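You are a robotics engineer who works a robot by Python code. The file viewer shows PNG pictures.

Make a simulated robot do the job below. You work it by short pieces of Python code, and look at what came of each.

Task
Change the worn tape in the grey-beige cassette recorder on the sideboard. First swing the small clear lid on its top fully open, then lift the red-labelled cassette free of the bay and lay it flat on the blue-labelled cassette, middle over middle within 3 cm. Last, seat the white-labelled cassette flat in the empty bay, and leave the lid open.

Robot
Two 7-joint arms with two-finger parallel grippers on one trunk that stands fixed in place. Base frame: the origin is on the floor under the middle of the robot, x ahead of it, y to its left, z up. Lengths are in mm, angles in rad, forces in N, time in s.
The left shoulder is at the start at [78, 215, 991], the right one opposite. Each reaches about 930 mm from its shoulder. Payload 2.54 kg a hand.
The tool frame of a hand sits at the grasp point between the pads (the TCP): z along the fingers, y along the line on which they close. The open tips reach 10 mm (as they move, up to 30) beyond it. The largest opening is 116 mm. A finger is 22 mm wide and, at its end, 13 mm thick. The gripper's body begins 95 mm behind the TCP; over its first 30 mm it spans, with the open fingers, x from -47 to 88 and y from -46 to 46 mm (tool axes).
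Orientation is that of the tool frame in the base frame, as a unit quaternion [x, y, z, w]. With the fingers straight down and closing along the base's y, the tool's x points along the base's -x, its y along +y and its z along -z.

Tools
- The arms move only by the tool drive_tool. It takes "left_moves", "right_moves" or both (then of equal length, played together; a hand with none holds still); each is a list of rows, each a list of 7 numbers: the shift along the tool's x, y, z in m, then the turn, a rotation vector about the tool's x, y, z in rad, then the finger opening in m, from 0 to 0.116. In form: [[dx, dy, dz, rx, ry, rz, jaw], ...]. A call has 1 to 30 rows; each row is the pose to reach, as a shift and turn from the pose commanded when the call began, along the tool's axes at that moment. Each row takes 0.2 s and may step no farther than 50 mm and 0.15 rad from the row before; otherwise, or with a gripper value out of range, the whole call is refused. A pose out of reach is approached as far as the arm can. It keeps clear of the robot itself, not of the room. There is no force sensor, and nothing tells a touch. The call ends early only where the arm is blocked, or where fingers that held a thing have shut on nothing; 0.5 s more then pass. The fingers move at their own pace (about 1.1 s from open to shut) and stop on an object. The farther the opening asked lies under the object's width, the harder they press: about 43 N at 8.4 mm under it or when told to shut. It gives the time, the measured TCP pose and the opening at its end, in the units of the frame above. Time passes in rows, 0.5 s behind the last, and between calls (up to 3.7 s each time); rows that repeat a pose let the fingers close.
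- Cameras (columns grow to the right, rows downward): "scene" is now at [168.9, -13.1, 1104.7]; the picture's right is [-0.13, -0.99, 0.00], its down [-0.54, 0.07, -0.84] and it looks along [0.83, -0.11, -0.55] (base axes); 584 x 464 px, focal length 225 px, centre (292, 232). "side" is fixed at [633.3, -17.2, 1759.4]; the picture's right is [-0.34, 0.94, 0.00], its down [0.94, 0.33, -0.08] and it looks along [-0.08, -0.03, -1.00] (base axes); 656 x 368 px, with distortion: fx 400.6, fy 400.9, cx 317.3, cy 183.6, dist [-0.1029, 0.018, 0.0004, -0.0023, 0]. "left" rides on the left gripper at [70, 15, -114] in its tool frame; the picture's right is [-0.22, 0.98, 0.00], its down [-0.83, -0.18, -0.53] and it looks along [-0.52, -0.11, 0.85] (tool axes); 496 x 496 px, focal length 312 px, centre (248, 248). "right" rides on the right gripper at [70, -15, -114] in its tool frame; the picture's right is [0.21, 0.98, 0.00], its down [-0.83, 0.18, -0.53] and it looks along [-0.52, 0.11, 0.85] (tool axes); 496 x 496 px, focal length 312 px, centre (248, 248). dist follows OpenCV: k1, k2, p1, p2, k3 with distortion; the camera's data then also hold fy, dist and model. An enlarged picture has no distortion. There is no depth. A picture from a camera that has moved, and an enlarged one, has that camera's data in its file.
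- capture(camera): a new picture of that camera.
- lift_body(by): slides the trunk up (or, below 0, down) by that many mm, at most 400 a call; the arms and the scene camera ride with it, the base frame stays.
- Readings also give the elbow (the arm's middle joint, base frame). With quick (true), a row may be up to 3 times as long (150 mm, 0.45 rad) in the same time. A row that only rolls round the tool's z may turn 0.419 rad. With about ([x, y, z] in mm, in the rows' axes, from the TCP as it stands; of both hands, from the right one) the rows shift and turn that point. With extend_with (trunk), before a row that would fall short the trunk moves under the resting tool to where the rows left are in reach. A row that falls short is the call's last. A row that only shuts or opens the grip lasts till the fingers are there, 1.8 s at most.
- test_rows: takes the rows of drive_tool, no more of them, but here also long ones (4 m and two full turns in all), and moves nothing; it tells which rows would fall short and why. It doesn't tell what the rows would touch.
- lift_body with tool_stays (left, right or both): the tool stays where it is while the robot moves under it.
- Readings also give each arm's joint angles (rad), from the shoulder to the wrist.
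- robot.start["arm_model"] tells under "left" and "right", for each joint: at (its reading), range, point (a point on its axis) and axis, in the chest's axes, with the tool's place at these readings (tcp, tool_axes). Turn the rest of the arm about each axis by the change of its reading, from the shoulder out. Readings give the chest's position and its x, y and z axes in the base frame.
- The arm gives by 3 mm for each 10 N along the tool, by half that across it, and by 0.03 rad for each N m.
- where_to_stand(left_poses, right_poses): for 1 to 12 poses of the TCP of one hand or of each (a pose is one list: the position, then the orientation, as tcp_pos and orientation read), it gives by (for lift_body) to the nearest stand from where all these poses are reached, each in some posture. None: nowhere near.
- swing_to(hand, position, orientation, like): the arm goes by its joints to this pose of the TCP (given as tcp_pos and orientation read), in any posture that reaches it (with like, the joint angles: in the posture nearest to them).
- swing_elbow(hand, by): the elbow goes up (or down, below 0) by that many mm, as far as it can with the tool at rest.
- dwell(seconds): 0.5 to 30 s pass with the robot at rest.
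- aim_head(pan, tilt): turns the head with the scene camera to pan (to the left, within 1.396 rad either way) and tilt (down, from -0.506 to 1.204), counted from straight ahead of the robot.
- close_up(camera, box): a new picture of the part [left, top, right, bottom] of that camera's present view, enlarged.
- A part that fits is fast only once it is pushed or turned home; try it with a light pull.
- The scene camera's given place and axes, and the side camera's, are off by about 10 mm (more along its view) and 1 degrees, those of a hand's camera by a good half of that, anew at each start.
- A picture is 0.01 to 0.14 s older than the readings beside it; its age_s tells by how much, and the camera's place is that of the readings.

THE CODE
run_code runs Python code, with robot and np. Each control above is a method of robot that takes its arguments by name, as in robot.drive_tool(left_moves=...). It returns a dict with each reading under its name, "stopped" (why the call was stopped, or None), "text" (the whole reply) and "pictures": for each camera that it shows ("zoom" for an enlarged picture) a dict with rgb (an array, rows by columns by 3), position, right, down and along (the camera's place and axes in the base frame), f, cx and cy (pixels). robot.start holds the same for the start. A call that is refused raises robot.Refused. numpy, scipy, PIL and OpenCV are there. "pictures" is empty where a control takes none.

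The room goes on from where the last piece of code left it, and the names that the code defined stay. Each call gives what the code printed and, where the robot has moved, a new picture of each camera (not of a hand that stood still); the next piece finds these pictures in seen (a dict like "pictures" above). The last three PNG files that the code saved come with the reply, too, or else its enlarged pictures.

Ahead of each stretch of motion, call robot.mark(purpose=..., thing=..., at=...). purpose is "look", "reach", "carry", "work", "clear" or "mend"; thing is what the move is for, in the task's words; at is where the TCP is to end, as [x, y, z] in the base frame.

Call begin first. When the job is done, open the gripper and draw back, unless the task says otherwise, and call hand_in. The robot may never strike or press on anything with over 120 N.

Request:
begin()

```text
The code runs in /workdir/runs/start0.
time_s: 0.0
left_tcp_pos: [445.0, 184.9, 1101.5]
left_orientation: [0.0, 1.0, -0.001, -0.001]
left_grip_width: 116.0
left_joint angles: [2.337, 0.738, -1.587, 1.623, 2.206, -2.011, 1.028]
left_elbow: [275.1, 436.7, 1182.3]
right_tcp_pos: [368.8, -170.6, 1118.6]
right_orientation: [0.0, 1.0, 0.0, 0.001]
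right_grip_width: 115.8
right_joint angles: [-0.201, 2.487, 0.932, 1.772, -0.555, 1.77, -2.278]
right_elbow: [149.5, -412.9, 1267.4]
trunk travel left (down, up): [-228.0, 61.0]
chest position: [47.6, 0.0, 991.2]
chest axes: [[1.0, 0.0, 0.0], [0.0, 1.0, 0.0], [0.0, 0.0, 1.0]]
head pan, tilt: [-0.129, 0.578]
at 0 s; pictures: scene, right, left, side
```

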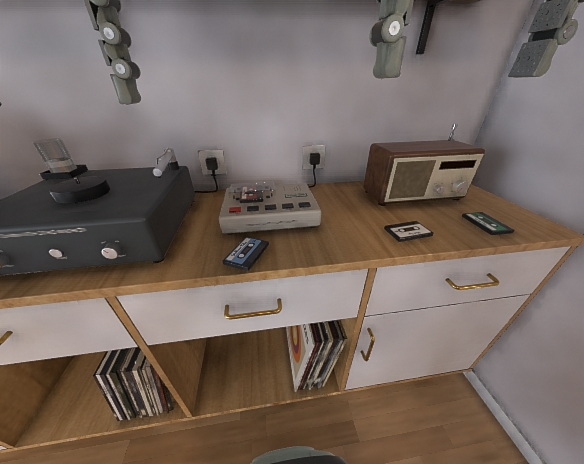

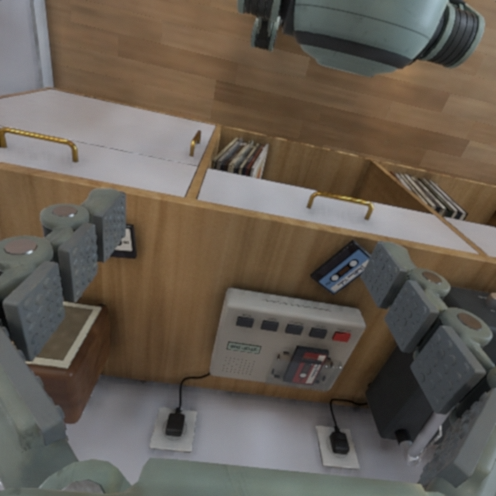

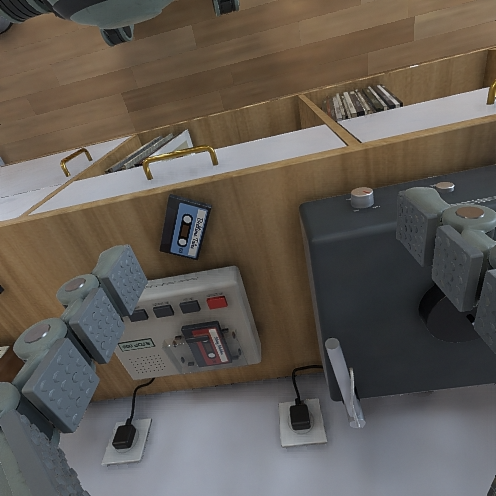

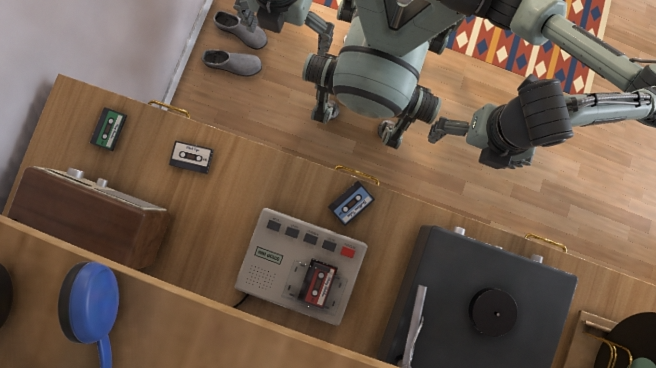

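```python
from PIL import Image
import json
print(robot.start.keys())
print(robot.start['arm_model'])
def save(p,name):
    Image.fromarray(p['rgb']).save(name)
for k,p in robot.start['pictures'].items():
    print(k,{a:b for a,b in p.items() if a!='rgb'})
z1=robot.close_up(camera='side',box=[270,240,370,330]); 
z2=robot.close_up(camera='scene',box=[215,165,325,240]); 
z3=robot.close_up(camera='left',box=[150,290,260,400]); 
for z in (z1,z2,z3):
    print(z['text'],{a:b for a,b in z['pictures']['zoom'].items() if a!='rgb'},z['pictures']['zoom']['rgb'].shape)
```

```text
dict_keys(['stopped', 'text', 'time_s', 'left_tcp_pos', 'left_orientation', 'left_grip_width', 'left_joint angles', 'left_elbow', 'right_tcp_pos', 'right_orientation', 'right_grip_width', 'right_joint angles', 'right_elbow', 'trunk travel left (down, up)', 'chest position', 'chest axes', 'head pan, tilt', 'pictures', 'arm_model'])
{'left': {'at': [2.33612, 0.73758, -1.5872, 1.62351, 2.20645, -2.0101, 1.02782], 'range': [[-1.15192, 2.96706], [-0.40143, 2.56563], [-2.56563, 2.56563], [0.03491, 2.51327], [-2.86234, 2.86234], [-2.00713, 2.00713], [-3.00197, 3.00197]], 'point': [[30.0, 150.6, 0.0], [30.0, 215.0, 0.0], [86.0, 285.6, 53.8], [226.7, 435.6, 188.5], [288.8, 363.9, 245.6], [396.8, 184.9, 344.2], [396.8, 184.8, 289.2]], 'axis': [[0.0, -1.0, 0.0], [-0.6928, 0.0, 0.7211], [-0.5337, -0.6725, -0.5127], [0.6848, 0.0121, -0.7287], [-0.4674, 0.7745, -0.4263], [-0.8565, -0.5161, 0.0014], [0.0005, 0.0017, 1.0]], 'slides': [False, False, False, False, False, False, False], 'tcp': [396.7, 184.5, 109.2], 'tool_axes': [[-1.0, 0.0006, 0.0005], [0.0006, 1.0, -0.0017], [-0.0005, -0.0017, -1.0]]}, 'right': {'at': [-0.20124, 2.4864, 0.93131, 1.77186, -0.55501, 1.76941, -2.27835], 'range': [[-1.15192, 2.96706], [-0.40143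, 2.56563], [-2.56563, 2.56563], [0.03491, 2.51327], [-2.86234, 2.86234], [-2.00713, 2.00713], [-3.00197, 3.00197]], 'point': [[30.0, -150.6, 0.0], [30.0, -215.0, 0.0], [46.6, -279.0, 81.6], [99.1, -415.5, 279.1], [174.3, -343.9, 317.3], [321.6, -171.6, 362.9], [321.6, -171.6, 307.9]], 'axis': [[0.0, -1.0, 0.0], [-0.9798, 0.0, 0.1998], [0.1585, -0.6093, 0.777], [-0.7135, 0.4733, 0.5166], [0.6371, 0.7451, 0.1974], [-0.76, 0.6499, 0.0001], [-0.0001, 0.0, -1.0]], 'slides': [False, False, False, False, False, False, False], 'tcp': [321.6, -171.6, 127.9], 'tool_axes': [[-1.0, -0.0002, 0.0001], [-0.0002, 1.0, 0.0], [-0.0001, 0.0, -1.0]]}}
scene {'position': array([ 168.9,  -13.1, 1104.7]), 'right': array([-0.1288, -0.9917,  0.    ]), 'down': array([-0.542 ,  0.0704, -0.8374]), 'along': array([ 0.8305, -0.1078, -0.5466]), 'f': 225.0, 'cx': 292.0, 'cy': 232.0, 'age_s': 0.025}
right {'position': array([ 300.6, -186.7, 1233.8]), 'right': array([-2.148e-01,  9.767e-01,  7.000e-04]), 'down': array([0.8267, 0.1814, 0.5326]), 'along': array([ 0.52  ,  0.115 , -0.8464]), 'f': 312.0, 'cx': 248.0, 'cy': 248.0, 'age_s': 0.047}
left {'position': array([ 374.4,  200.4, 1215.4]), 'right': array([ 0.2146,  0.9767, -0.002 ]), 'down': array([ 0.8267, -0.1805,  0.5329]), 'along': array([ 0.52  , -0.116 , -0.8462]), 'f': 312.0, 'cx': 248.0, 'cy': 248.0, 'age_s': 0.042}
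side {'position': array([ 633.3,  -17.2, 1759.4]), 'right': array([-0.3355,  0.942 ,  0.    ]), 'down': array([ 0.9386,  0.3343, -0.0848]), 'along': array([-0.0799, -0.0285, -0.9964]), 'f': 400.6, 'cx': 317.3, 'cy': 183.6, 'fy': 400.9, 'dist': array([-0.1029,  0.018 ,  0.0004, -0.0023,  0.    ]), 'model': 'radial', 'age_s': 0.038}
4.05 times; it has an f, cx and cy of its own {'position': array([ 633.3,  -17.2, 1759.4]), 'right': array([-0.3355,  0.942 ,  0.    ]), 'down': array([ 0.9386,  0.3343, -0.0848]), 'along': array([-0.0799, -0.0285, -0.9964]), 'f': 1621.3, 'cx': 316.0, 'cy': -228.6, 'age_s': 0.038} (373, 656, 3)
5.31 times; it has an f, cx and cy of its own {'position': array([ 168.9,  -13.1, 1104.7]), 'right': array([-0.1288, -0.9917,  0.    ]), 'down': array([-0.542 ,  0.0704, -0.8374]), 'along': array([ 0.8305, -0.1078, -0.5466]), 'f': 1194.5, 'cx': 408.8, 'cy': 388.6, 'age_s': 0.025} (464, 584, 3)
4.51 times; it has an f, cx and cy of its own {'position': array([ 374.4,  200.4, 1215.4]), 'right': array([ 0.2146,  0.9767, -0.002 ]), 'down': array([ 0.8267, -0.1805,  0.5329]), 'along': array([ 0.52  , -0.116 , -0.8462]), 'f': 1406.9, 'cx': 441.9, 'cy': -189.4, 'age_s': 0.042} (496, 496, 3)
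at 0 s; pictures: 002_zoom.png, 003_zoom.png, 004_zoom.png
```

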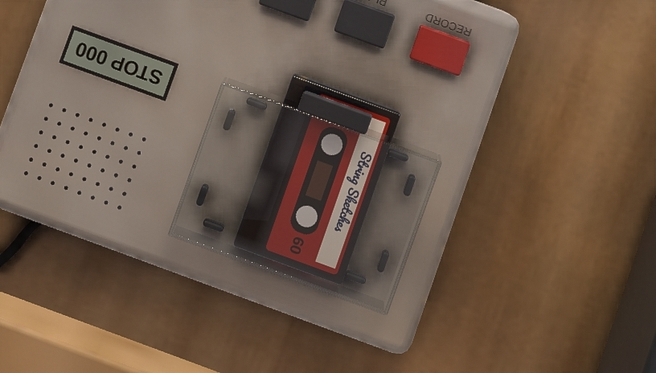

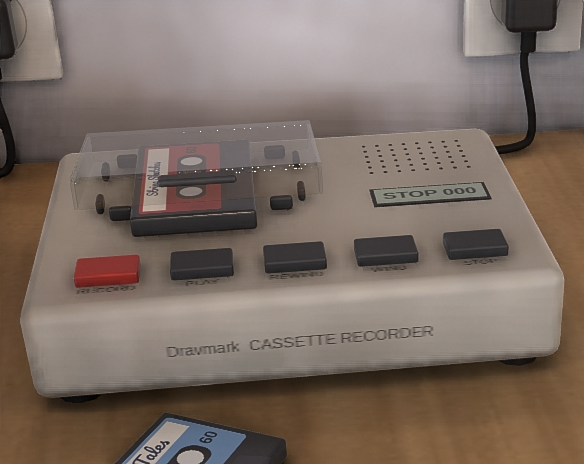

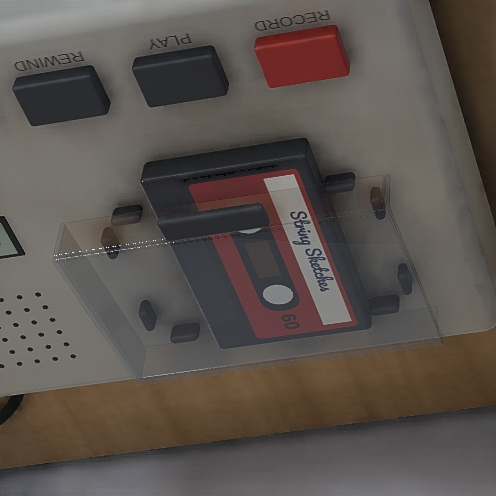

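```python
Z={}
def zoom(cam,box,name=None):
    z=robot.close_up(camera=cam,box=box)['pictures']['zoom']
    if name: Z[name]=z
    return z
zoom('scene',[225,175,285,215],'s1')
zoom('right',[262,325,342,405],'r1')
zoom('left',[160,305,250,385],'l1')
for k in Z: print(k,Z[k]['f'],Z[k]['cx'],Z[k]['cy'])
```

```text
s1 2190.0 652.1 592.1
r1 1934.5 -86.8 -477.4
l1 1719.6 485.0 -286.6
at 0 s; pictures: 005_zoom.png, 006_zoom.png, 007_zoom.png
```

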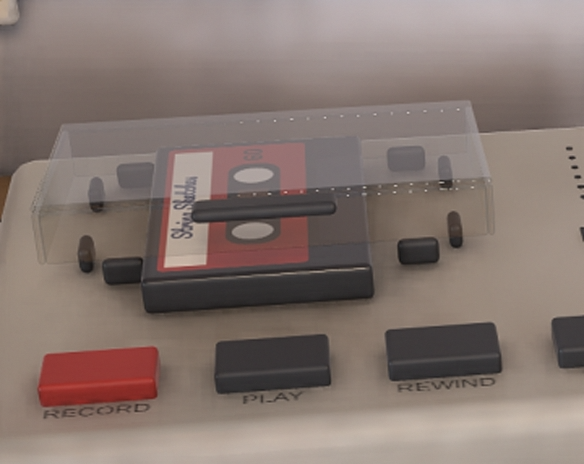

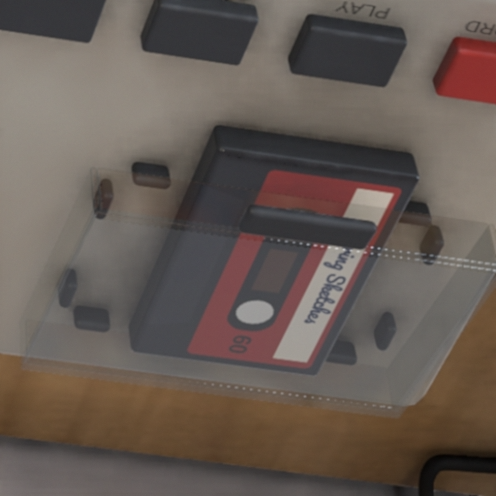

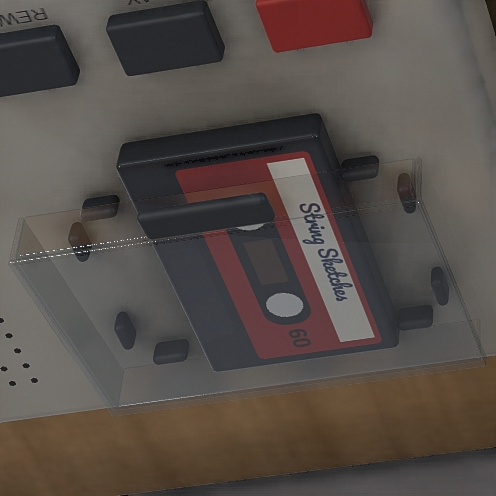

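```python
Z['d1']=z1['pictures']['zoom']
def ray(p,uv):
    d=p['along']+p['right']*(uv[0]-p['cx'])/p['f']+p['down']*(uv[1]-p['cy'])/p['f']
    return p['position'],d/np.linalg.norm(d)
def tri(obs,verbose=True):
    A=np.zeros((3,3));b=np.zeros(3)
    for k,uv in obs.items():
        o,d=ray(Z[k],uv);M=np.eye(3)-np.outer(d,d);A+=M;b+=M@o
    X=np.linalg.solve(A,b)
    res={k:round(float(np.linalg.norm(np.cross(X-ray(Z[k],uv)[0],ray(Z[k],uv)[1]))),1) for k,uv in obs.items()}
    return X.round(1),res
def onz(p,uv,z):
    o,d=ray(p,uv);return o+d*(z-o[2])/d[2]
def proj(p,X):
    v=np.asarray(X,float)-p['position'];a=v@p['along']
    return np.stack([p['cx']+p['f']*(v@p['right'])/a,p['cy']+p['f']*(v@p['down'])/a],-1)
F={
'reel_far':dict(s1=(251,176),r1=(254,312),l1=(284,305),d1=(306,216)),
'A':dict(s1=(142,279),r1=(418,178),l1=(325,139)),
'B':dict(s1=(371,268),r1=(213,152),l1=(118,166)),
'C':dict(s1=(358,137),r1=(130,346),l1=(214,371)),
'D':dict(s1=(157,143),r1=(316,374),l1=(398,346)),
'gFR':dict(s1=(418,250),r1=(151,175),l1=(100,207),d1=(256,103)),
'gBR':dict(s1=(406,158),r1=(92,318),l1=(170,352),d1=(213,225)),
'gRF':dict(s1=(455,229),r1=(103,198),l1=(79,241),d1=(229,119)),
'gRB':dict(s1=(445,172),r1=(67,288),l1=(125,330),d1=(202,194)),
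'gLF':dict(s1=(86,254),r1=(431,244),l1=(406,193),d1=(409,184)),
'gLB':dict(s1=(96,194),r1=(385,331),l1=(439,286),d1=(383,261)),
'lidFR':dict(s1=(490,178),l1=(10,263),d1=(222,82)),
'lidFL':dict(s1=(32,209),l1=(422,200),d1=(440,160)),
'lidBR':dict(s1=(470,101),r1=(24,367),d1=(169,235)),
'lidBL':dict(s1=(63,125),r1=(403,413),l1=(485,366),d1=(388,312)),
}
for k,v in F.items(): print(k,*tri(v))
zoom('side',[225,195,380,335],'d2')
zoom('side',[150,125,235,190],'d3')
zoom('side',[315,170,395,235],'d4')
```

```text
reel_far [797.7  33.4 851.1] {'s1': 6.8, 'r1': 1.2, 'l1': 7.9, 'd1': 4.5}
A [742.1  64.2 842. ] {'s1': 8.2, 'r1': 4.5, 'l1': 4.7}
B [ 7.410e+02 -7.000e-01  8.424e+02] {'s1': 6.9, 'r1': 3.3, 'l1': 4.0}
C [8.376e+02 8.000e-01 8.438e+02] {'s1': 6.5, 'r1': 3.7, 'l1': 3.6}
D [837.6  64.2 844.8] {'s1': 7.1, 'r1': 3.8, 'l1': 4.1}
gFR [750.1 -13.6 844.6] {'s1': 7.5, 'r1': 1.0, 'l1': 8.1, 'd1': 4.6}
gBR [820.3 -13.1 844.8] {'s1': 7.1, 'r1': 0.7, 'l1': 7.8, 'd1': 4.1}
gRF [763.3 -24.9 844.7] {'s1': 7.5, 'r1': 1.0, 'l1': 7.9, 'd1': 4.5}
gRB [806.8 -24.6 844.9] {'s1': 7.1, 'r1': 1.2, 'l1': 8.1, 'd1': 4.4}
gLF [763.7  81.2 843.8] {'s1': 7.9, 'r1': 1.0, 'l1': 8.2, 'd1': 4.9}
gLB [807.6  81.6 844.1] {'s1': 7.7, 'r1': 0.9, 'l1': 7.9, 'd1': 4.4}
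lidFR [742.6 -34.6 868.1] {'s1': 7.6, 'l1': 8.3, 'd1': 4.3}
lidFL [742.9  91.2 866.8] {'s1': 8.4, 'l1': 9.0, 'd1': 4.7}
lidBR [825.8 -36.6 861.2] {'s1': 4.7, 'r1': 1.7, 'd1': 3.3}
lidBL [829.3  91.8 858.5] {'s1': 8.1, 'r1': 0.2, 'l1': 8.4, 'd1': 4.2}
at 0 s; pictures: 008_zoom.png, 009_zoom.png, 010_zoom.png
```

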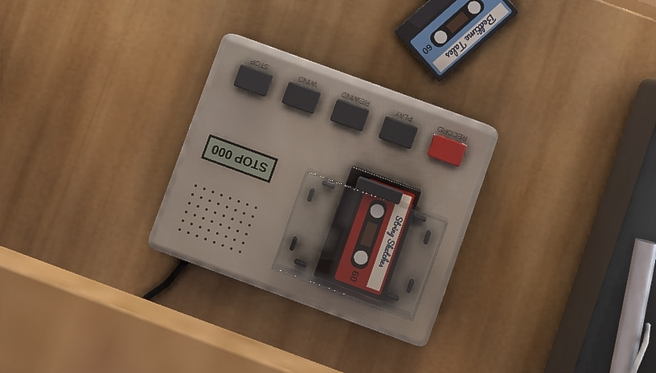

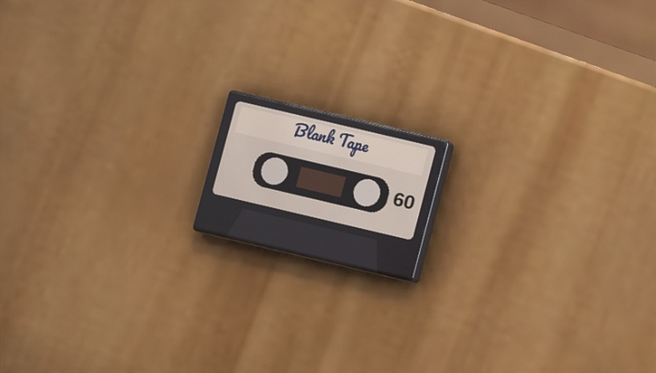

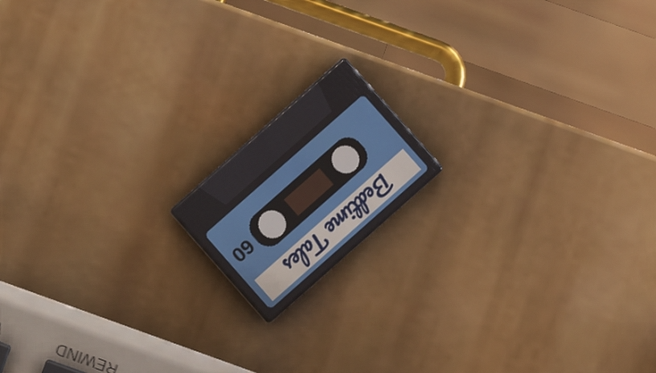

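```python
zoom('scene',[212,175,332,270],'s2')
zoom('right',[205,232,375,402],'r2')
zoom('left',[95,185,295,385],'l2')
```

```text
at 0 s; pictures: 011_zoom.png, 012_zoom.png, 013_zoom.png
```

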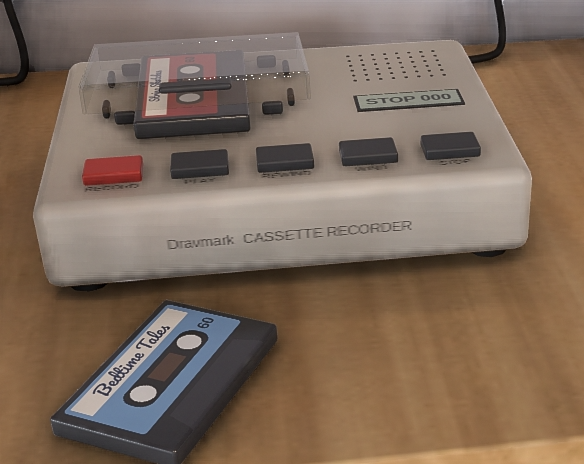

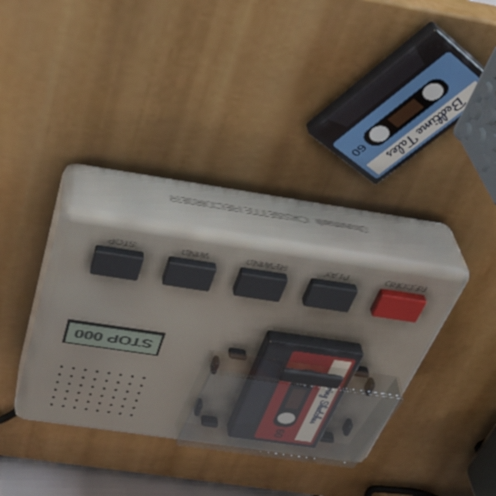

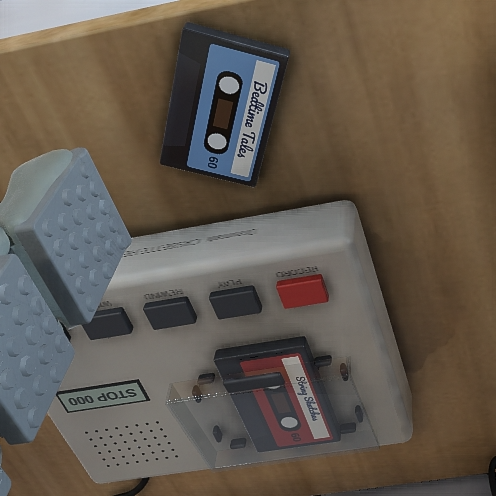

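```python
import cv2
zoom('scene',[375,205,445,255],'s3')
zoom('scene',[35,215,135,285],'s4')
zoom('left',[340,140,470,270],'l3')
zoom('side',[440,215,560,285],'d5')
zoom('right',[95,205,165,275],'r3')
zoom('scene',[455,200,525,250],'s5')
def mont(names,fn,cols=2):
    ims=[Z[n]['rgb'] if isinstance(n,str) else n for n in names]
    H=max(i.shape[0] for i in ims);W=max(i.shape[1] for i in ims)
    rows=(len(ims)+cols-1)//cols
    M=np.zeros((H*rows,W*cols,3),np.uint8)
    for k,i in enumerate(ims):
        M[(k//cols)*H:(k//cols)*H+i.shape[0],(k%cols)*W:(k%cols)*W+i.shape[1]]=i
    Image.fromarray(M).save(fn);print(fn,W,H)
mont(['s3','r3'],'m1.png');mont(['s4','l3'],'m2.png');mont(['d5','s5'],'m3.png')
```

```text
m1.png 584 496
m2.png 584 496
m3.png 656 464
at 0 s; pictures: m1.png, m2.png, m3.png
```

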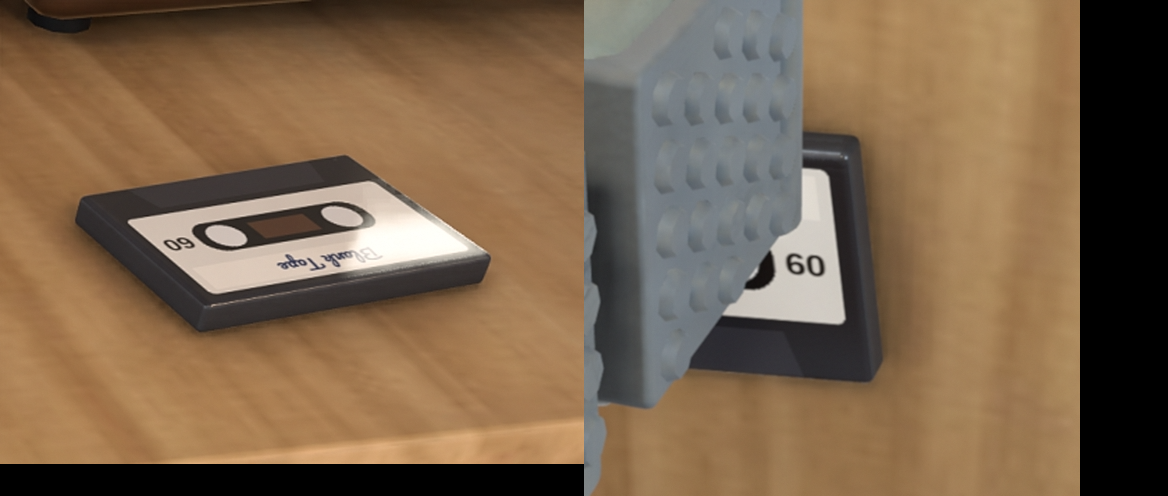

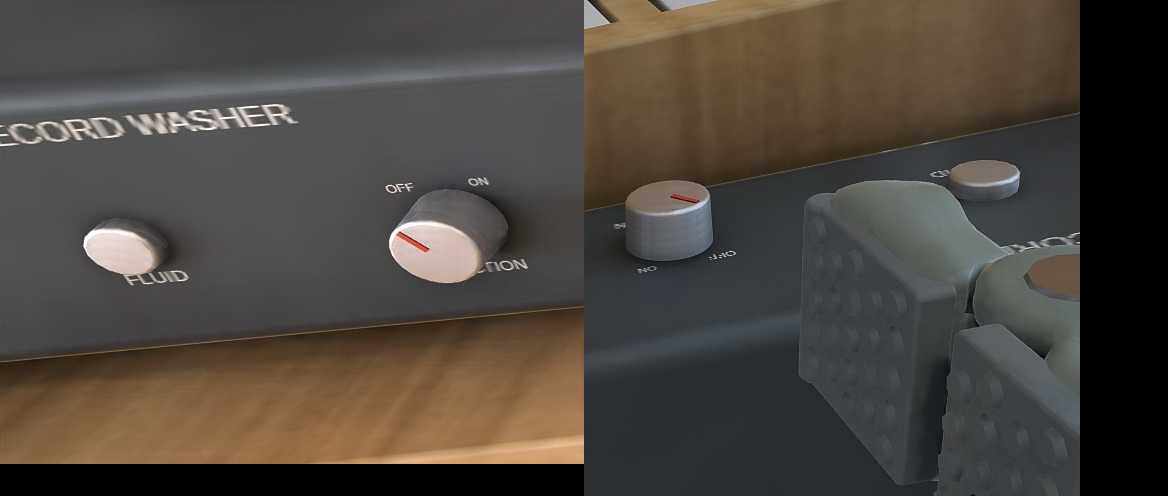

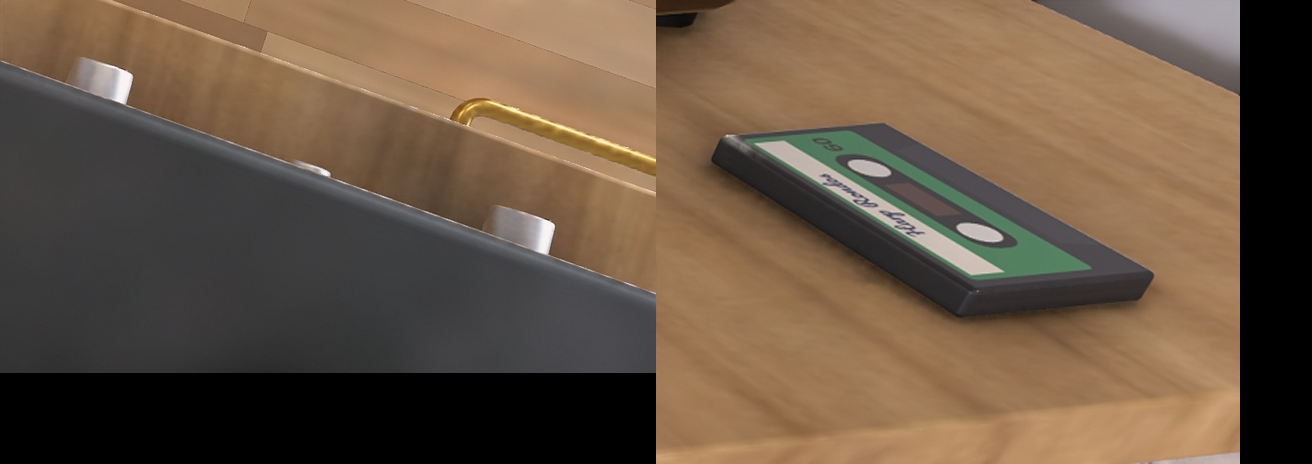

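```python
zoom('scene',[190,120,335,200],'s6')
zoom('right',[140,395,220,475],'r4')
zoom('right',[300,405,380,485],'r5')
zoom('left',[90,400,170,480],'l4')
zoom('left',[262,380,342,460],'l5')
zoom('side',[70,95,150,160],'d6')
mont(['s6','d6'],'m1.png');mont(['r4','r5'],'m2.png');mont(['l4','l5'],'m3.png')
```

```text
m1.png 656 464
m2.png 496 496
m3.png 496 496
at 0 s; pictures: m1.png, m2.png, m3.png
```

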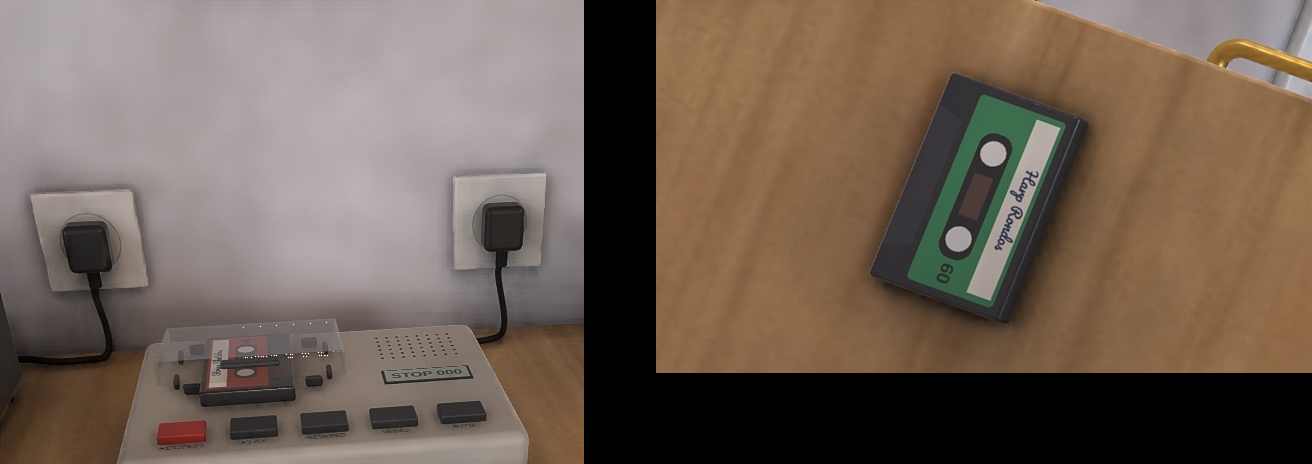

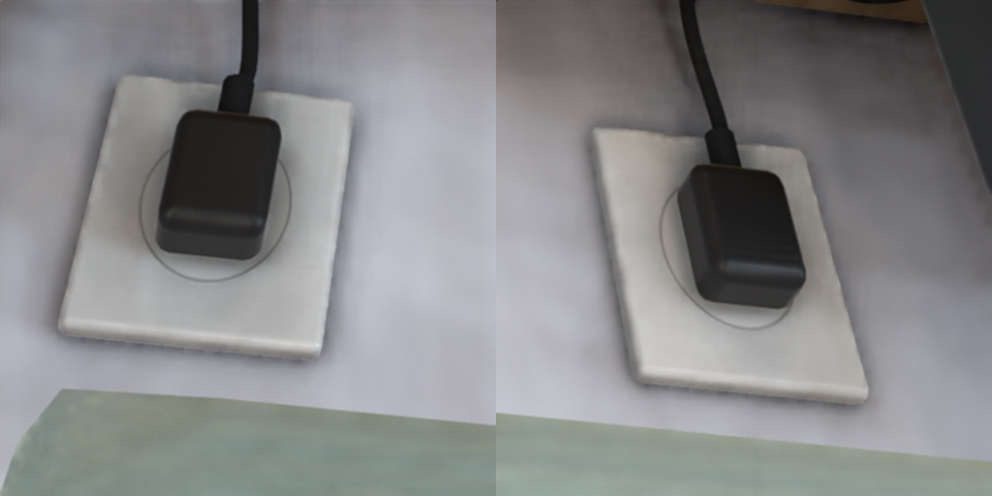

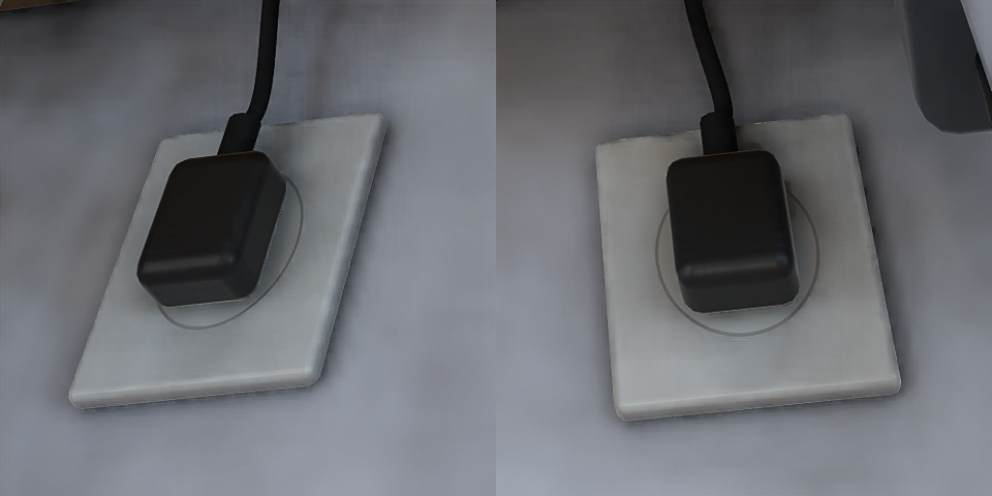

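```python
from scipy.spatial.transform import Rotation as Rot
from scipy.optimize import least_squares
CAMS={'s':'scene','d':'side','l':'left','r':'right'}
corr={c:np.zeros(6) for c in 'sdlr'}
def cpose(k,cr=None):
    p=Z[k];c=(cr or corr)[k[0]]
    R=np.stack([p['right'],p['down'],p['along']],1)
    return p['position']+R@c[:3], R@Rot.from_rotvec(c[3:]).as_matrix()
def P(k,X,cr=None):
    o,R=cpose(k,cr);p=Z[k];v=(np.asarray(X,float)-o)@R
    return np.stack([p['cx']+p['f']*v[...,0]/v[...,2],p['cy']+p['f']*v[...,1]/v[...,2]],-1)
def RAY(k,uv):
    o,R=cpose(k);p=Z[k];d=R@np.array([(uv[0]-p['cx'])/p['f'],(uv[1]-p['cy'])/p['f'],1]);return o,d/np.linalg.norm(d)
def ON(k,uv,val,ax=2):
    o,d=RAY(k,uv);return (o+d*(val-o[ax])/d[ax]).round(1)
def TRI(**obs):
    A=np.zeros((3,3));b=np.zeros(3)
    for k,uv in obs.items():
        o,d=RAY(k,uv);M=np.eye(3)-np.outer(d,d);A+=M;b+=M@o
    X=np.linalg.solve(A,b)
    return X.round(1),{k:round(float(np.linalg.norm(np.cross(X-RAY(k,uv)[0],RAY(k,uv)[1]))),1) for k,uv in obs.items()}
def blob(k,uv,r=30,dark=False):
    g=Z[k]['rgb'].astype(float).mean(2)
    u,v=int(uv[0]),int(uv[1]);x0,y0=max(0,u-r),max(0,v-r)
    w=g[y0:v+r+1,x0:u+r+1]
    if dark: w=-w
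    c=w[v-y0-1:v-y0+2,u-x0-1:u-x0+2].mean();th=(c+np.percentile(w,10))/2
    n,lab=cv2.connectedComponents((w>th).astype(np.uint8),connectivity=4)
    ys,xs=np.nonzero(lab==lab[v-y0,u-x0])
    out=(xs.mean()+x0+.5,ys.mean()+y0+.5)
    if np.hypot(out[0]-uv[0],out[1]-uv[1])>max(3,r/8): print('blob off',k,uv,out);return uv
    return out
def B(**o): return {k:blob(k,v) for k,v in o.items()}
OBS={
'reel_far':B(s1=(251,176),r1=(254,312),l1=(284,305),d1=(306,216)),
'blueN':B(s2=(143,394),r2=(433,91),l2=(228,85),d4=(345,159)),
'blueF':B(s2=(189,342),r2=(379,133),l2=(217,140),d4=(272,224)),
'whiteL':B(s3=(226,236),d3=(367,192)),
'whiteR':B(s3=(342,216),d3=(274,171)),
'greenF':B(s5=(213,168),d6=(302,239)),
'greenN':B(s5=(326,232),d6=(337,153)),
'w60':dict(s3=(179,244),r3=(221,266),d3=(404,201)),
'wlab1':dict(s3=(126,220),r3=(263,325),d3=(413,240)),
'wlab2':dict(s3=(209,295),r3=(246,169),d3=(436,146)),
'knobmark':dict(s4=(413,242),l3=(101,199)),
'fluid':dict(s4=(119,250),l3=(400,174)),
'off':dict(s4=(400,188),l3=(138,255)),
'dispFR':dict(s2=(465,104),r2=(68,319),l2=(56,393),d2=(210,135)),
'dispBR':dict(s2=(458,88),r2=(62,342),l2=(68,413),d2=(201,158)),
'dispFL':dict(s2=(358,112),r2=(166,333),l2=(141,378),d2=(278,159)),
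'dispBL':dict(s2=(354,95),r2=(158,356),l2=(151,399),d2=(270,183)),
'sockR_BR':dict(s6=(542,265),r4=(119,75),l4=(161,139)),
'sockR_BL':dict(s6=(455,270),r4=(352,101),l4=(380,114)),
'sockL_BR':dict(s6=(147,286),r5=(98,128),l5=(100,144)),
'sockL_BL':dict(s6=(49,291),r5=(307,150),l5=(349,114)),
}
for g in ['gFR','gBR','gRF','gRB','gLF','gLB']: OBS[g]=F[g]
SIG={k:(0.5 if k[:4] in('reel','blue','whit','gree') else 3 if k[:4]=='sock' else 1.5) for k in OBS}
SAMEZ=[['blueN','blueF','whiteL','whiteR','greenF','greenN','w60','wlab1','wlab2'],['dispFR','dispBR','dispFL','dispBL'],['gFR','gBR','gRF','gRB','gLF','gLB']]
EXTRA=[]
def BA(show=True):
    global corr,PT
    names=list(OBS)
    x0=np.concatenate([corr[c] for c in 'sdlr']+[TRI(**OBS[n])[0] for n in names])
    def un(x): return {c:x[6*i:6*i+6] for i,c in enumerate('sdlr')},{n:x[24+3*i:27+3*i] for i,n in enumerate(names)}
    def f(x):
        cr,pt=un(x);r=[]
        cache={}
        for n in names:
            for k,uv in OBS[n].items():
                if k not in cache: cache[k]=cpose(k,cr)
                o,R=cache[k];p=Z[k];v=(pt[n]-o)@R
                r+= [(p['cx']+p['f']*v[0]/v[2]-uv[0])/SIG.get(n,1.5),(p['cy']+p['f']*v[1]/v[2]-uv[1])/SIG.get(n,1.5)]
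        for c in 'sdlr':
            s=1 if c in 'sd' else .55
            r+=list(cr[c]/(s*np.array([6,6,9,.01,.01,.01])))
        for g in SAMEZ:
            z=np.array([pt[n][2] for n in g]);r+=list((z-z.mean())/.15)
        for e in EXTRA: r+=list(e(cr,pt))
        return np.array(r)
    s=least_squares(f,x0,x_scale=np.array(([1]*3+[.002]*3)*4+[1]*(len(x0)-24)),loss='soft_l1',f_scale=2)
    corr,PT=un(s.x)
    sd=np.sqrt(np.diag(np.linalg.inv(s.jac.T@s.jac)))
    print('rms',np.sqrt((s.fun**2).mean()))
    for c in corr: print(c,corr[c][:3].round(1),np.degrees(corr[c][3:]).round(2))
    if show:
        for i,n in enumerate(names): print(n,PT[n].round(1),sd[24+3*i:27+3*i].round(1),{k:round(float(np.linalg.norm(P(k,PT[n])-uv)),1) for k,uv in OBS[n].items()})
BA()
```

```text
blob off s3 (342, 216) (np.float64(346.1840787119857), np.float64(216.12647584973166))
rms 0.3721992573860226
s [-10.8   1.4  -3.7] [-0.05  0.12  0.71]
d [ 2.1  3.1 -2.7] [-0.26 -0.42 -0.34]
l [-3.1 -1.   2.8] [-0.04 -0.35 -0.29]
r [-0.8  1.  -2.3] [0.15 0.07 0.1 ]
reel_far [802.6  34.4 849. ] [5.5 2.9 5. ] {'s1': 0.3, 'r1': 0.2, 'l1': 0.2, 'd1': 0.1}
blueN [563.4  58.2 792.6] [3.7 2.7 5.3] {'s2': 0.2, 'r2': 0.1, 'l2': 0.1, 'd4': 0.1}
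blueF [599.9  38.2 792.6] [3.9 2.7 5.3] {'s2': 0.1, 'r2': 0.0, 'l2': 0.1, 'd4': 0.1}
whiteL [ 605.5 -343.   792.6] [4.2 4.2 5.3] {'s3': 0.1, 'd3': 0.0}
whiteR [ 610.5 -384.2  792.6] [4.3 4.6 5.3] {'s3': 0.2, 'd3': 0.1}
greenF [ 635.3 -593.1  792.5] [4.8 6.4 5.3] {'s5': 0.2, 'd6': 0.1}
greenN [ 593.8 -593.2  792.6] [4.5 6.4 5.3] {'s5': 0.1, 'd6': 0.1}
w60 [ 603.6 -326.6  792.6] [4.2 4.1 5.3] {'s3': 0.3, 'r3': 0.5, 'd3': 0.5}
wlab1 [ 618.2 -316.8  792.6] [4.3 4.1 5.3] {'s3': 1.5, 'r3': 0.8, 'd3': 0.7}
wlab2 [ 576.4 -321.3  792.6] [4.  4.1 5.3] {'s3': 1.9, 'r3': 0.8, 'd3': 1.9}
knobmark [552.  307.1 841.6] [3.7 4.1 5. ] {'s4': 0.5, 'l3': 0.6}
fluid [564.  402.7 840.3] [4.  5.1 5.1] {'s4': 0.1, 'l3': 0.1}
off [569.6 315.7 851.8] [3.9 4.2 4.9] {'s4': 0.4, 'l3': 0.4}
dispFR [ 750.9 -125.2  838.1] [5.1 3.1 5. ] {'s2': 0.4, 'r2': 0.6, 'l2': 0.7, 'd2': 0.2}
dispBR [ 772.7 -125.3  838.1] [5.3 3.1 5. ] {'s2': 1.1, 'r2': 0.4, 'l2': 0.3, 'd2': 0.5}
dispFL [749.8 -61.3 838.1] [5.1 2.9 5. ] {'s2': 0.9, 'r2': 0.2, 'l2': 2.2, 'd2': 0.6}
dispBL [772.1 -61.5 838.1] [5.3 2.9 5. ] {'s2': 1.6, 'r2': 0.5, 'l2': 1.2, 'd2': 0.5}
sockR_BR [ 984.  -235.8  841.2] [8.  4.2 5.6] {'s6': 1.0, 'r4': 1.0, 'l4': 1.0}
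sockR_BL [ 983.6 -153.3  841.1] [7.9 3.7 5.5] {'s6': 0.7, 'r4': 0.3, 'l4': 0.2}
sockL_BR [981.8 123.8 841.7] [7.9 3.6 5.6] {'s6': 1.1, 'r5': 1.3, 'l5': 1.2}
sockL_BL [979.1 205.8 842.6] [8.  4.1 5.6] {'s6': 3.2, 'r5': 0.8, 'l5': 0.5}
gFR [754.8 -12.7 842.1] [5.1 2.8 5. ] {'s1': 0.7, 'r1': 0.3, 'l1': 0.6, 'd1': 0.9}
gBR [825.7 -12.4 842.1] [5.7 3.  5. ] {'s1': 0.5, 'r1': 0.8, 'l1': 0.9, 'd1': 0.7}
gRF [768.2 -24.2 842.1] [5.2 2.8 5. ] {'s1': 0.5, 'r1': 0.3, 'l1': 0.3, 'd1': 0.4}
gRB [812.3 -23.9 842.1] [5.6 2.9 5. ] {'s1': 0.6, 'r1': 0.5, 'l1': 0.4, 'd1': 0.6}
gLF [767.7  82.5 842.1] [5.2 3.  5. ] {'s1': 0.7, 'r1': 1.0, 'l1': 0.6, 'd1': 0.4}
gLB [811.9  82.9 842.1] [5.6 3.1 5. ] {'s1': 0.5, 'r1': 0.1, 'l1': 0.6, 'd1': 0.3}
at 0 s; pictures: none, as the robot has not moved
```

```python
def big(k,fn,box=None,s=2,pts=None,lines=None,enh=True):
    im=Z[k]['rgb']
    if box is None: box=[0,0,im.shape[1],im.shape[0]]
    im=im[box[1]:box[3],box[0]:box[2]].astype(float)
    if enh:
        lo,hi=np.percentile(im,[.5,99]);im=np.clip((im-lo)/(hi-lo),0,1)*255
    im=cv2.resize(im.astype(np.uint8),None,fx=s,fy=s,interpolation=cv2.INTER_CUBIC)
    T=lambda X:tuple(int(round(a)) for a in ((P(k,X)-box[:2])*s-.5)*16)
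    for X in pts or []: cv2.circle(im,T(X),40,(0,255,0),-1,cv2.LINE_AA,4)
    for a,b in lines or []: cv2.line(im,T(a),T(b),(0,255,255),1,cv2.LINE_AA,4)
    if fn: Image.fromarray(im).save(fn)
    return im
zoom('right',[262,320,352,410],'r6')
big('s1','m1.png',[0,70,584,330]);big('l1','m2.png',[0,100,496,440]);big('r6','m3.png',[0,120,496,420]);
```

```text
at 0 s; pictures: m1.png, m2.png, m3.png
```

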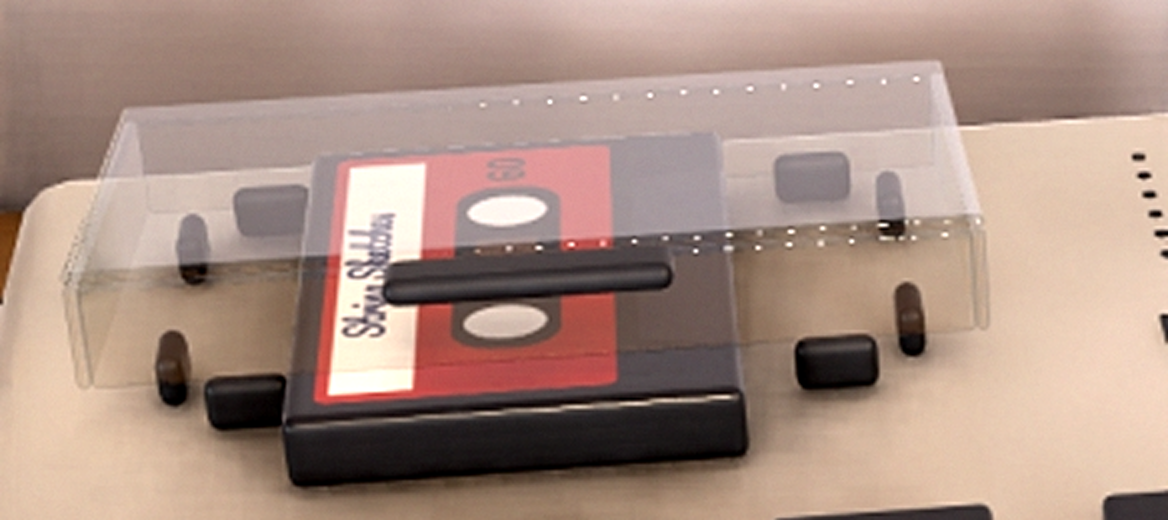

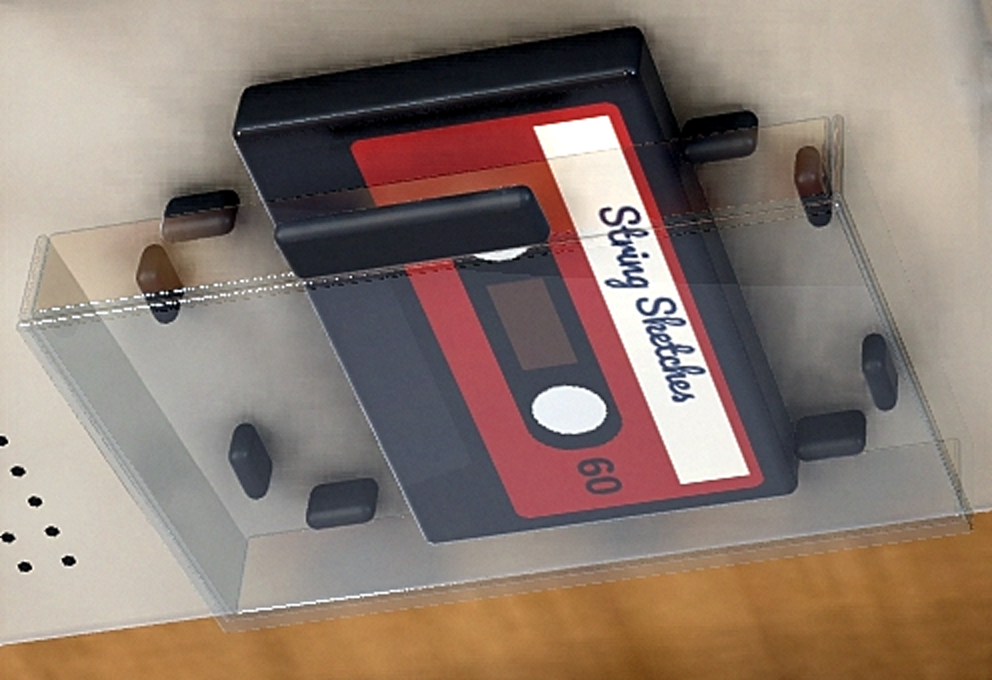

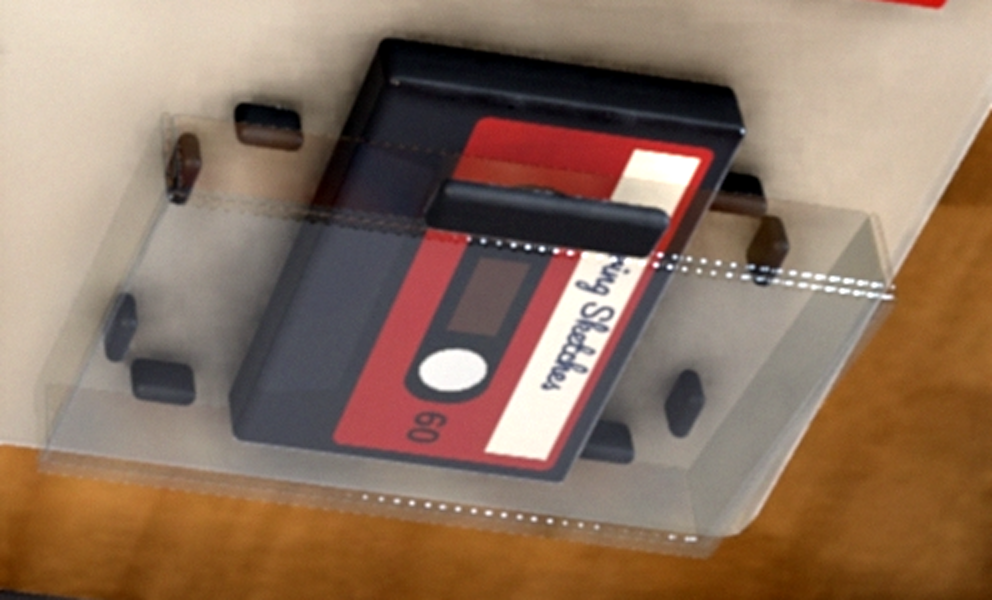

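```python
s_=lambda u,v:(u/2,v/2+70); l_=lambda u,v:(u/2,v/2+100); r_=lambda u,v:(u/2,v/2+120)
print('FR top',*TRI(s1=s_(982,214),l1=l_(18,325),r6=r_(166,196),d1=(222,82)))
print('FR bot',*TRI(s1=s_(988,328),l1=l_(38,236),r6=r_(163,112)))
print('FL top',*TRI(s1=s_(62,274),l1=l_(843,203),r6=r_(896,296),d1=(441,160)))
print('FL bot',*TRI(s1=s_(78,387),l1=l_(842,115),r6=r_(879,213)))
print('BR top',*TRI(s1=s_(940,60),l1=l_(222,634),r6=r_(38,470),d1=(168,236)))
print('BL top',*TRI(s1=s_(124,109),l1=l_(973,532),r6=r_(712,558),d1=(387,315)))
print('BR bot inner',*TRI(l1=l_(248,537),r6=r_(48,383)))
print('BL bot inner',*TRI(s1=s_(147,212),l1=l_(958,437),r6=r_(688,468)))
print('tab FR',*TRI(s1=s_(672,272),l1=l_(276,233),r6=r_(442,187)))
print('tab FL',*TRI(s1=s_(383,289),l1=l_(531,192),r6=r_(670,217)))
print('tab BR',*TRI(s1=s_(666,249),l1=l_(300,279),r6=r_(424,226)))
print('tab BL',*TRI(s1=s_(390,264),l1=l_(551,241),r6=r_(648,257)))
print('cas A top',*TRI(s1=s_(283,424),l1=l_(646,72),r6=r_(746,131)))
print('cas B top',*TRI(s1=s_(745,392),l1=l_(234,134),r6=r_(386,82)))
print('cas A bot',*TRI(s1=s_(290,488),l1=l_(641,26),r6=r_(736,87)))
print('cas B bot',*TRI(s1=s_(749,454),l1=l_(243,87),r6=r_(380,37)))
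print('cas C top',*TRI(s1=s_(718,131),l1=l_(428,545),r6=r_(232,440)))
print('cas D top',*TRI(s1=s_(316,154),l1=l_(797,494),r6=r_(562,483)))
zoom('side',[280,255,355,315],'d7');big('d7','m1.png',s=2)
```

```text
FR top [747.8 -34.5 865.7] {'s1': 0.4, 'l1': 0.5, 'r6': 0.4, 'd1': 0.3}
FR bot [746.5 -34.3 849.5] {'s1': 0.1, 'l1': 0.1, 'r6': 0.0}
FL top [746.7  92.4 865.7] {'s1': 0.4, 'l1': 1.1, 'r6': 0.6, 'd1': 0.8}
FL bot [745.8  92.8 849.6] {'s1': 0.1, 'l1': 0.2, 'r6': 0.3}
BR top [836.9 -33.9 855.9] {'s1': 0.0, 'l1': 0.4, 'r6': 0.3, 'd1': 0.3}
BL top [835.6  93.3 856.2] {'s1': 0.2, 'l1': 0.1, 'r6': 0.3, 'd1': 0.1}
BR bot inner [833.4 -31.8 840. ] {'l1': 0.0, 'r6': 0.0}
BL bot inner [832.3  91.5 840.3] {'s1': 0.2, 'l1': 0.1, 'r6': 0.1}
tab FR [737.9   9.5 864.3] {'s1': 0.3, 'l1': 0.2, 'r6': 0.2}
tab FL [737.   48.8 864.6] {'s1': 0.5, 'l1': 0.3, 'r6': 0.4}
tab BR [748.5   9.9 863.6] {'s1': 0.2, 'l1': 0.2, 'r6': 0.2}
tab BL [748.   48.6 863.9] {'s1': 0.4, 'l1': 0.3, 'r6': 0.3}
cas A top [734.2  64.9 846.7] {'s1': 0.8, 'l1': 0.5, 'r6': 0.5}
cas B top [733.7   1.  847.5] {'s1': 0.3, 'l1': 0.3, 'r6': 0.0}
cas A bot [732.5  64.5 838.5] {'s1': 0.1, 'l1': 0.2, 'r6': 0.2}
cas B bot [733.1   1.  838.5] {'s1': 0.1, 'l1': 0.2, 'r6': 0.0}
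cas C top [831.3   1.8 848.3] {'s1': 0.1, 'l1': 0.0, 'r6': 0.1}
cas D top [830.9  64.6 848.4] {'s1': 0.4, 'l1': 0.2, 'r6': 0.2}
at 0 s; pictures: m1.png
```

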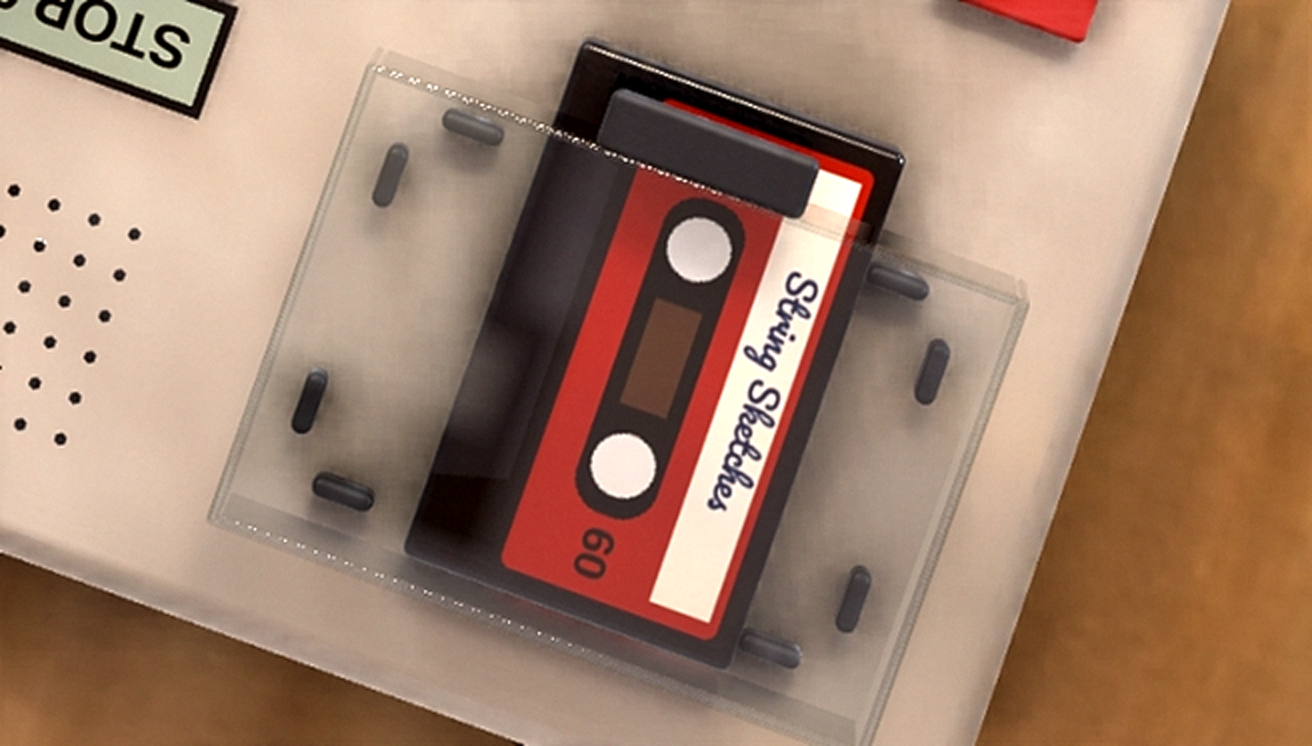

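```python
R0=np.diag([-1.,1,-1])
def ori(lean,yaw=0,roll=0):
    return Rot.from_euler('z',yaw,degrees=True).as_matrix()@Rot.from_euler('x',roll,degrees=True).as_matrix()@Rot.from_euler('y',-lean,degrees=True).as_matrix()@R0
print(ori(60).round(2))
am=robot.start['arm_model'];ch=np.array(robot.start['chest position'])
CMD={h:[(np.array(robot.start[h+'_tcp_pos'])+np.array(am[h]['tcp'])+ch)/2,R0.copy(),116.] for h in('left','right')}
LAST=robot.start
def rows_of(h,poses):
    p0,Rc,_=CMD[h]
    return [[*(Rc.T@(np.asarray(p,float)-p0)/1000).tolist(),*Rot.from_matrix(Rc.T@R).as_rotvec().tolist(),float(w)/1000] for p,R,w in poses]
def mj(t): return 10*t**3-15*t**4+6*t**5
def sm(t): return t*t*(3-2*t)
def slerp(Ra,Rb,s): return Ra@Rot.from_rotvec(s*Rot.from_matrix(Ra.T@Rb).as_rotvec()).as_matrix()
def line(a,b,n,prof=sm):
    return [(np.asarray(a[0],float)+(np.asarray(b[0],float)-a[0])*prof(t),slerp(a[1],b[1],prof(t)),a[2]+(b[2]-a[2])*min(1,1.3*t)) for t in np.arange(1,n+1)/n]
def steps(h,poses):
    q=[CMD[h]]+list(poses)
    return max(np.linalg.norm(np.asarray(a[0])-b[0]) for a,b in zip(q,q[1:])),max(Rot.from_matrix(a[1].T@b[1]).magnitude() for a,b in zip(q,q[1:]))
def go(left=None,right=None,**kw):
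    global LAST
    a={}
    if left: a['left_moves']=rows_of('left',left)
    if right: a['right_moves']=rows_of('right',right)
    r=robot.drive_tool(**a,**kw);LAST=r
    for h,q in(('left',left),('right',right)):
        if q:
            CMD[h]=[np.asarray(q[-1][0],float),q[-1][1],q[-1][2]]
            print(h,'cmd',CMD[h][0].round(1),'err',(np.array(r[h+'_tcp_pos'])-CMD[h][0]).round(1),'rot err deg',np.degrees(Rot.from_matrix(Rot.from_quat(r[h+'_orientation']).as_matrix()@CMD[h][1].T).as_rotvec()).round(2))
    print('stopped:',r['stopped']);print(r['text'])
    return r
def test(h,poses): print(robot.test_rows(**{h+'_moves':rows_of(h,poses)})['text'])
pre=(np.array([698,29.2,902.]),ori(60,0.4),56)
path=line(CMD['left'],pre,14);print(steps('left',path))
more=[(p,ori(60,.4),40) for p in([724,29,882],[745,29,925],[790,29,951],[830,29,954],[865,29,940])]+[([790,33,930],ori(30,0),80),([770,33,868],ori(30,0),80),([760,33,910],ori(30,0),80),([570,50,880],ori(30,-29),80),([570,50,823],ori(30,-29),80),([470,220,960],ori(30,-10),80)]
test('left',path+more)
test('right',line(CMD['right'],([590,-365,850],ori(30,7),116),12)+[([605,-364,802],ori(30,7),116),([605,-340,900],ori(30,7),116),([780,29,900],ori(30,0),116),([783,29,860],ori(30,0),116)])
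print(ON('s2',(300,455),781))
```

```text
[[-0.5   0.    0.87]
 [ 0.    1.    0.  ]
 [-0.87  0.   -0.5 ]]
(np.float64(38.06403061139011), 0.11143871989974423)
every row is in reach
right hand would fall short: row 15, 16 (row 15: joint 1, 2 at its end (1 is at the shoulder); short by 179.0 mm and 0.052 rad; another posture of the arm reaches the last pose; with extend_with the robot looks for a place from which the rows are in reach)
[525.2  -9.3 781. ]
at 0 s; pictures: scene, side
```

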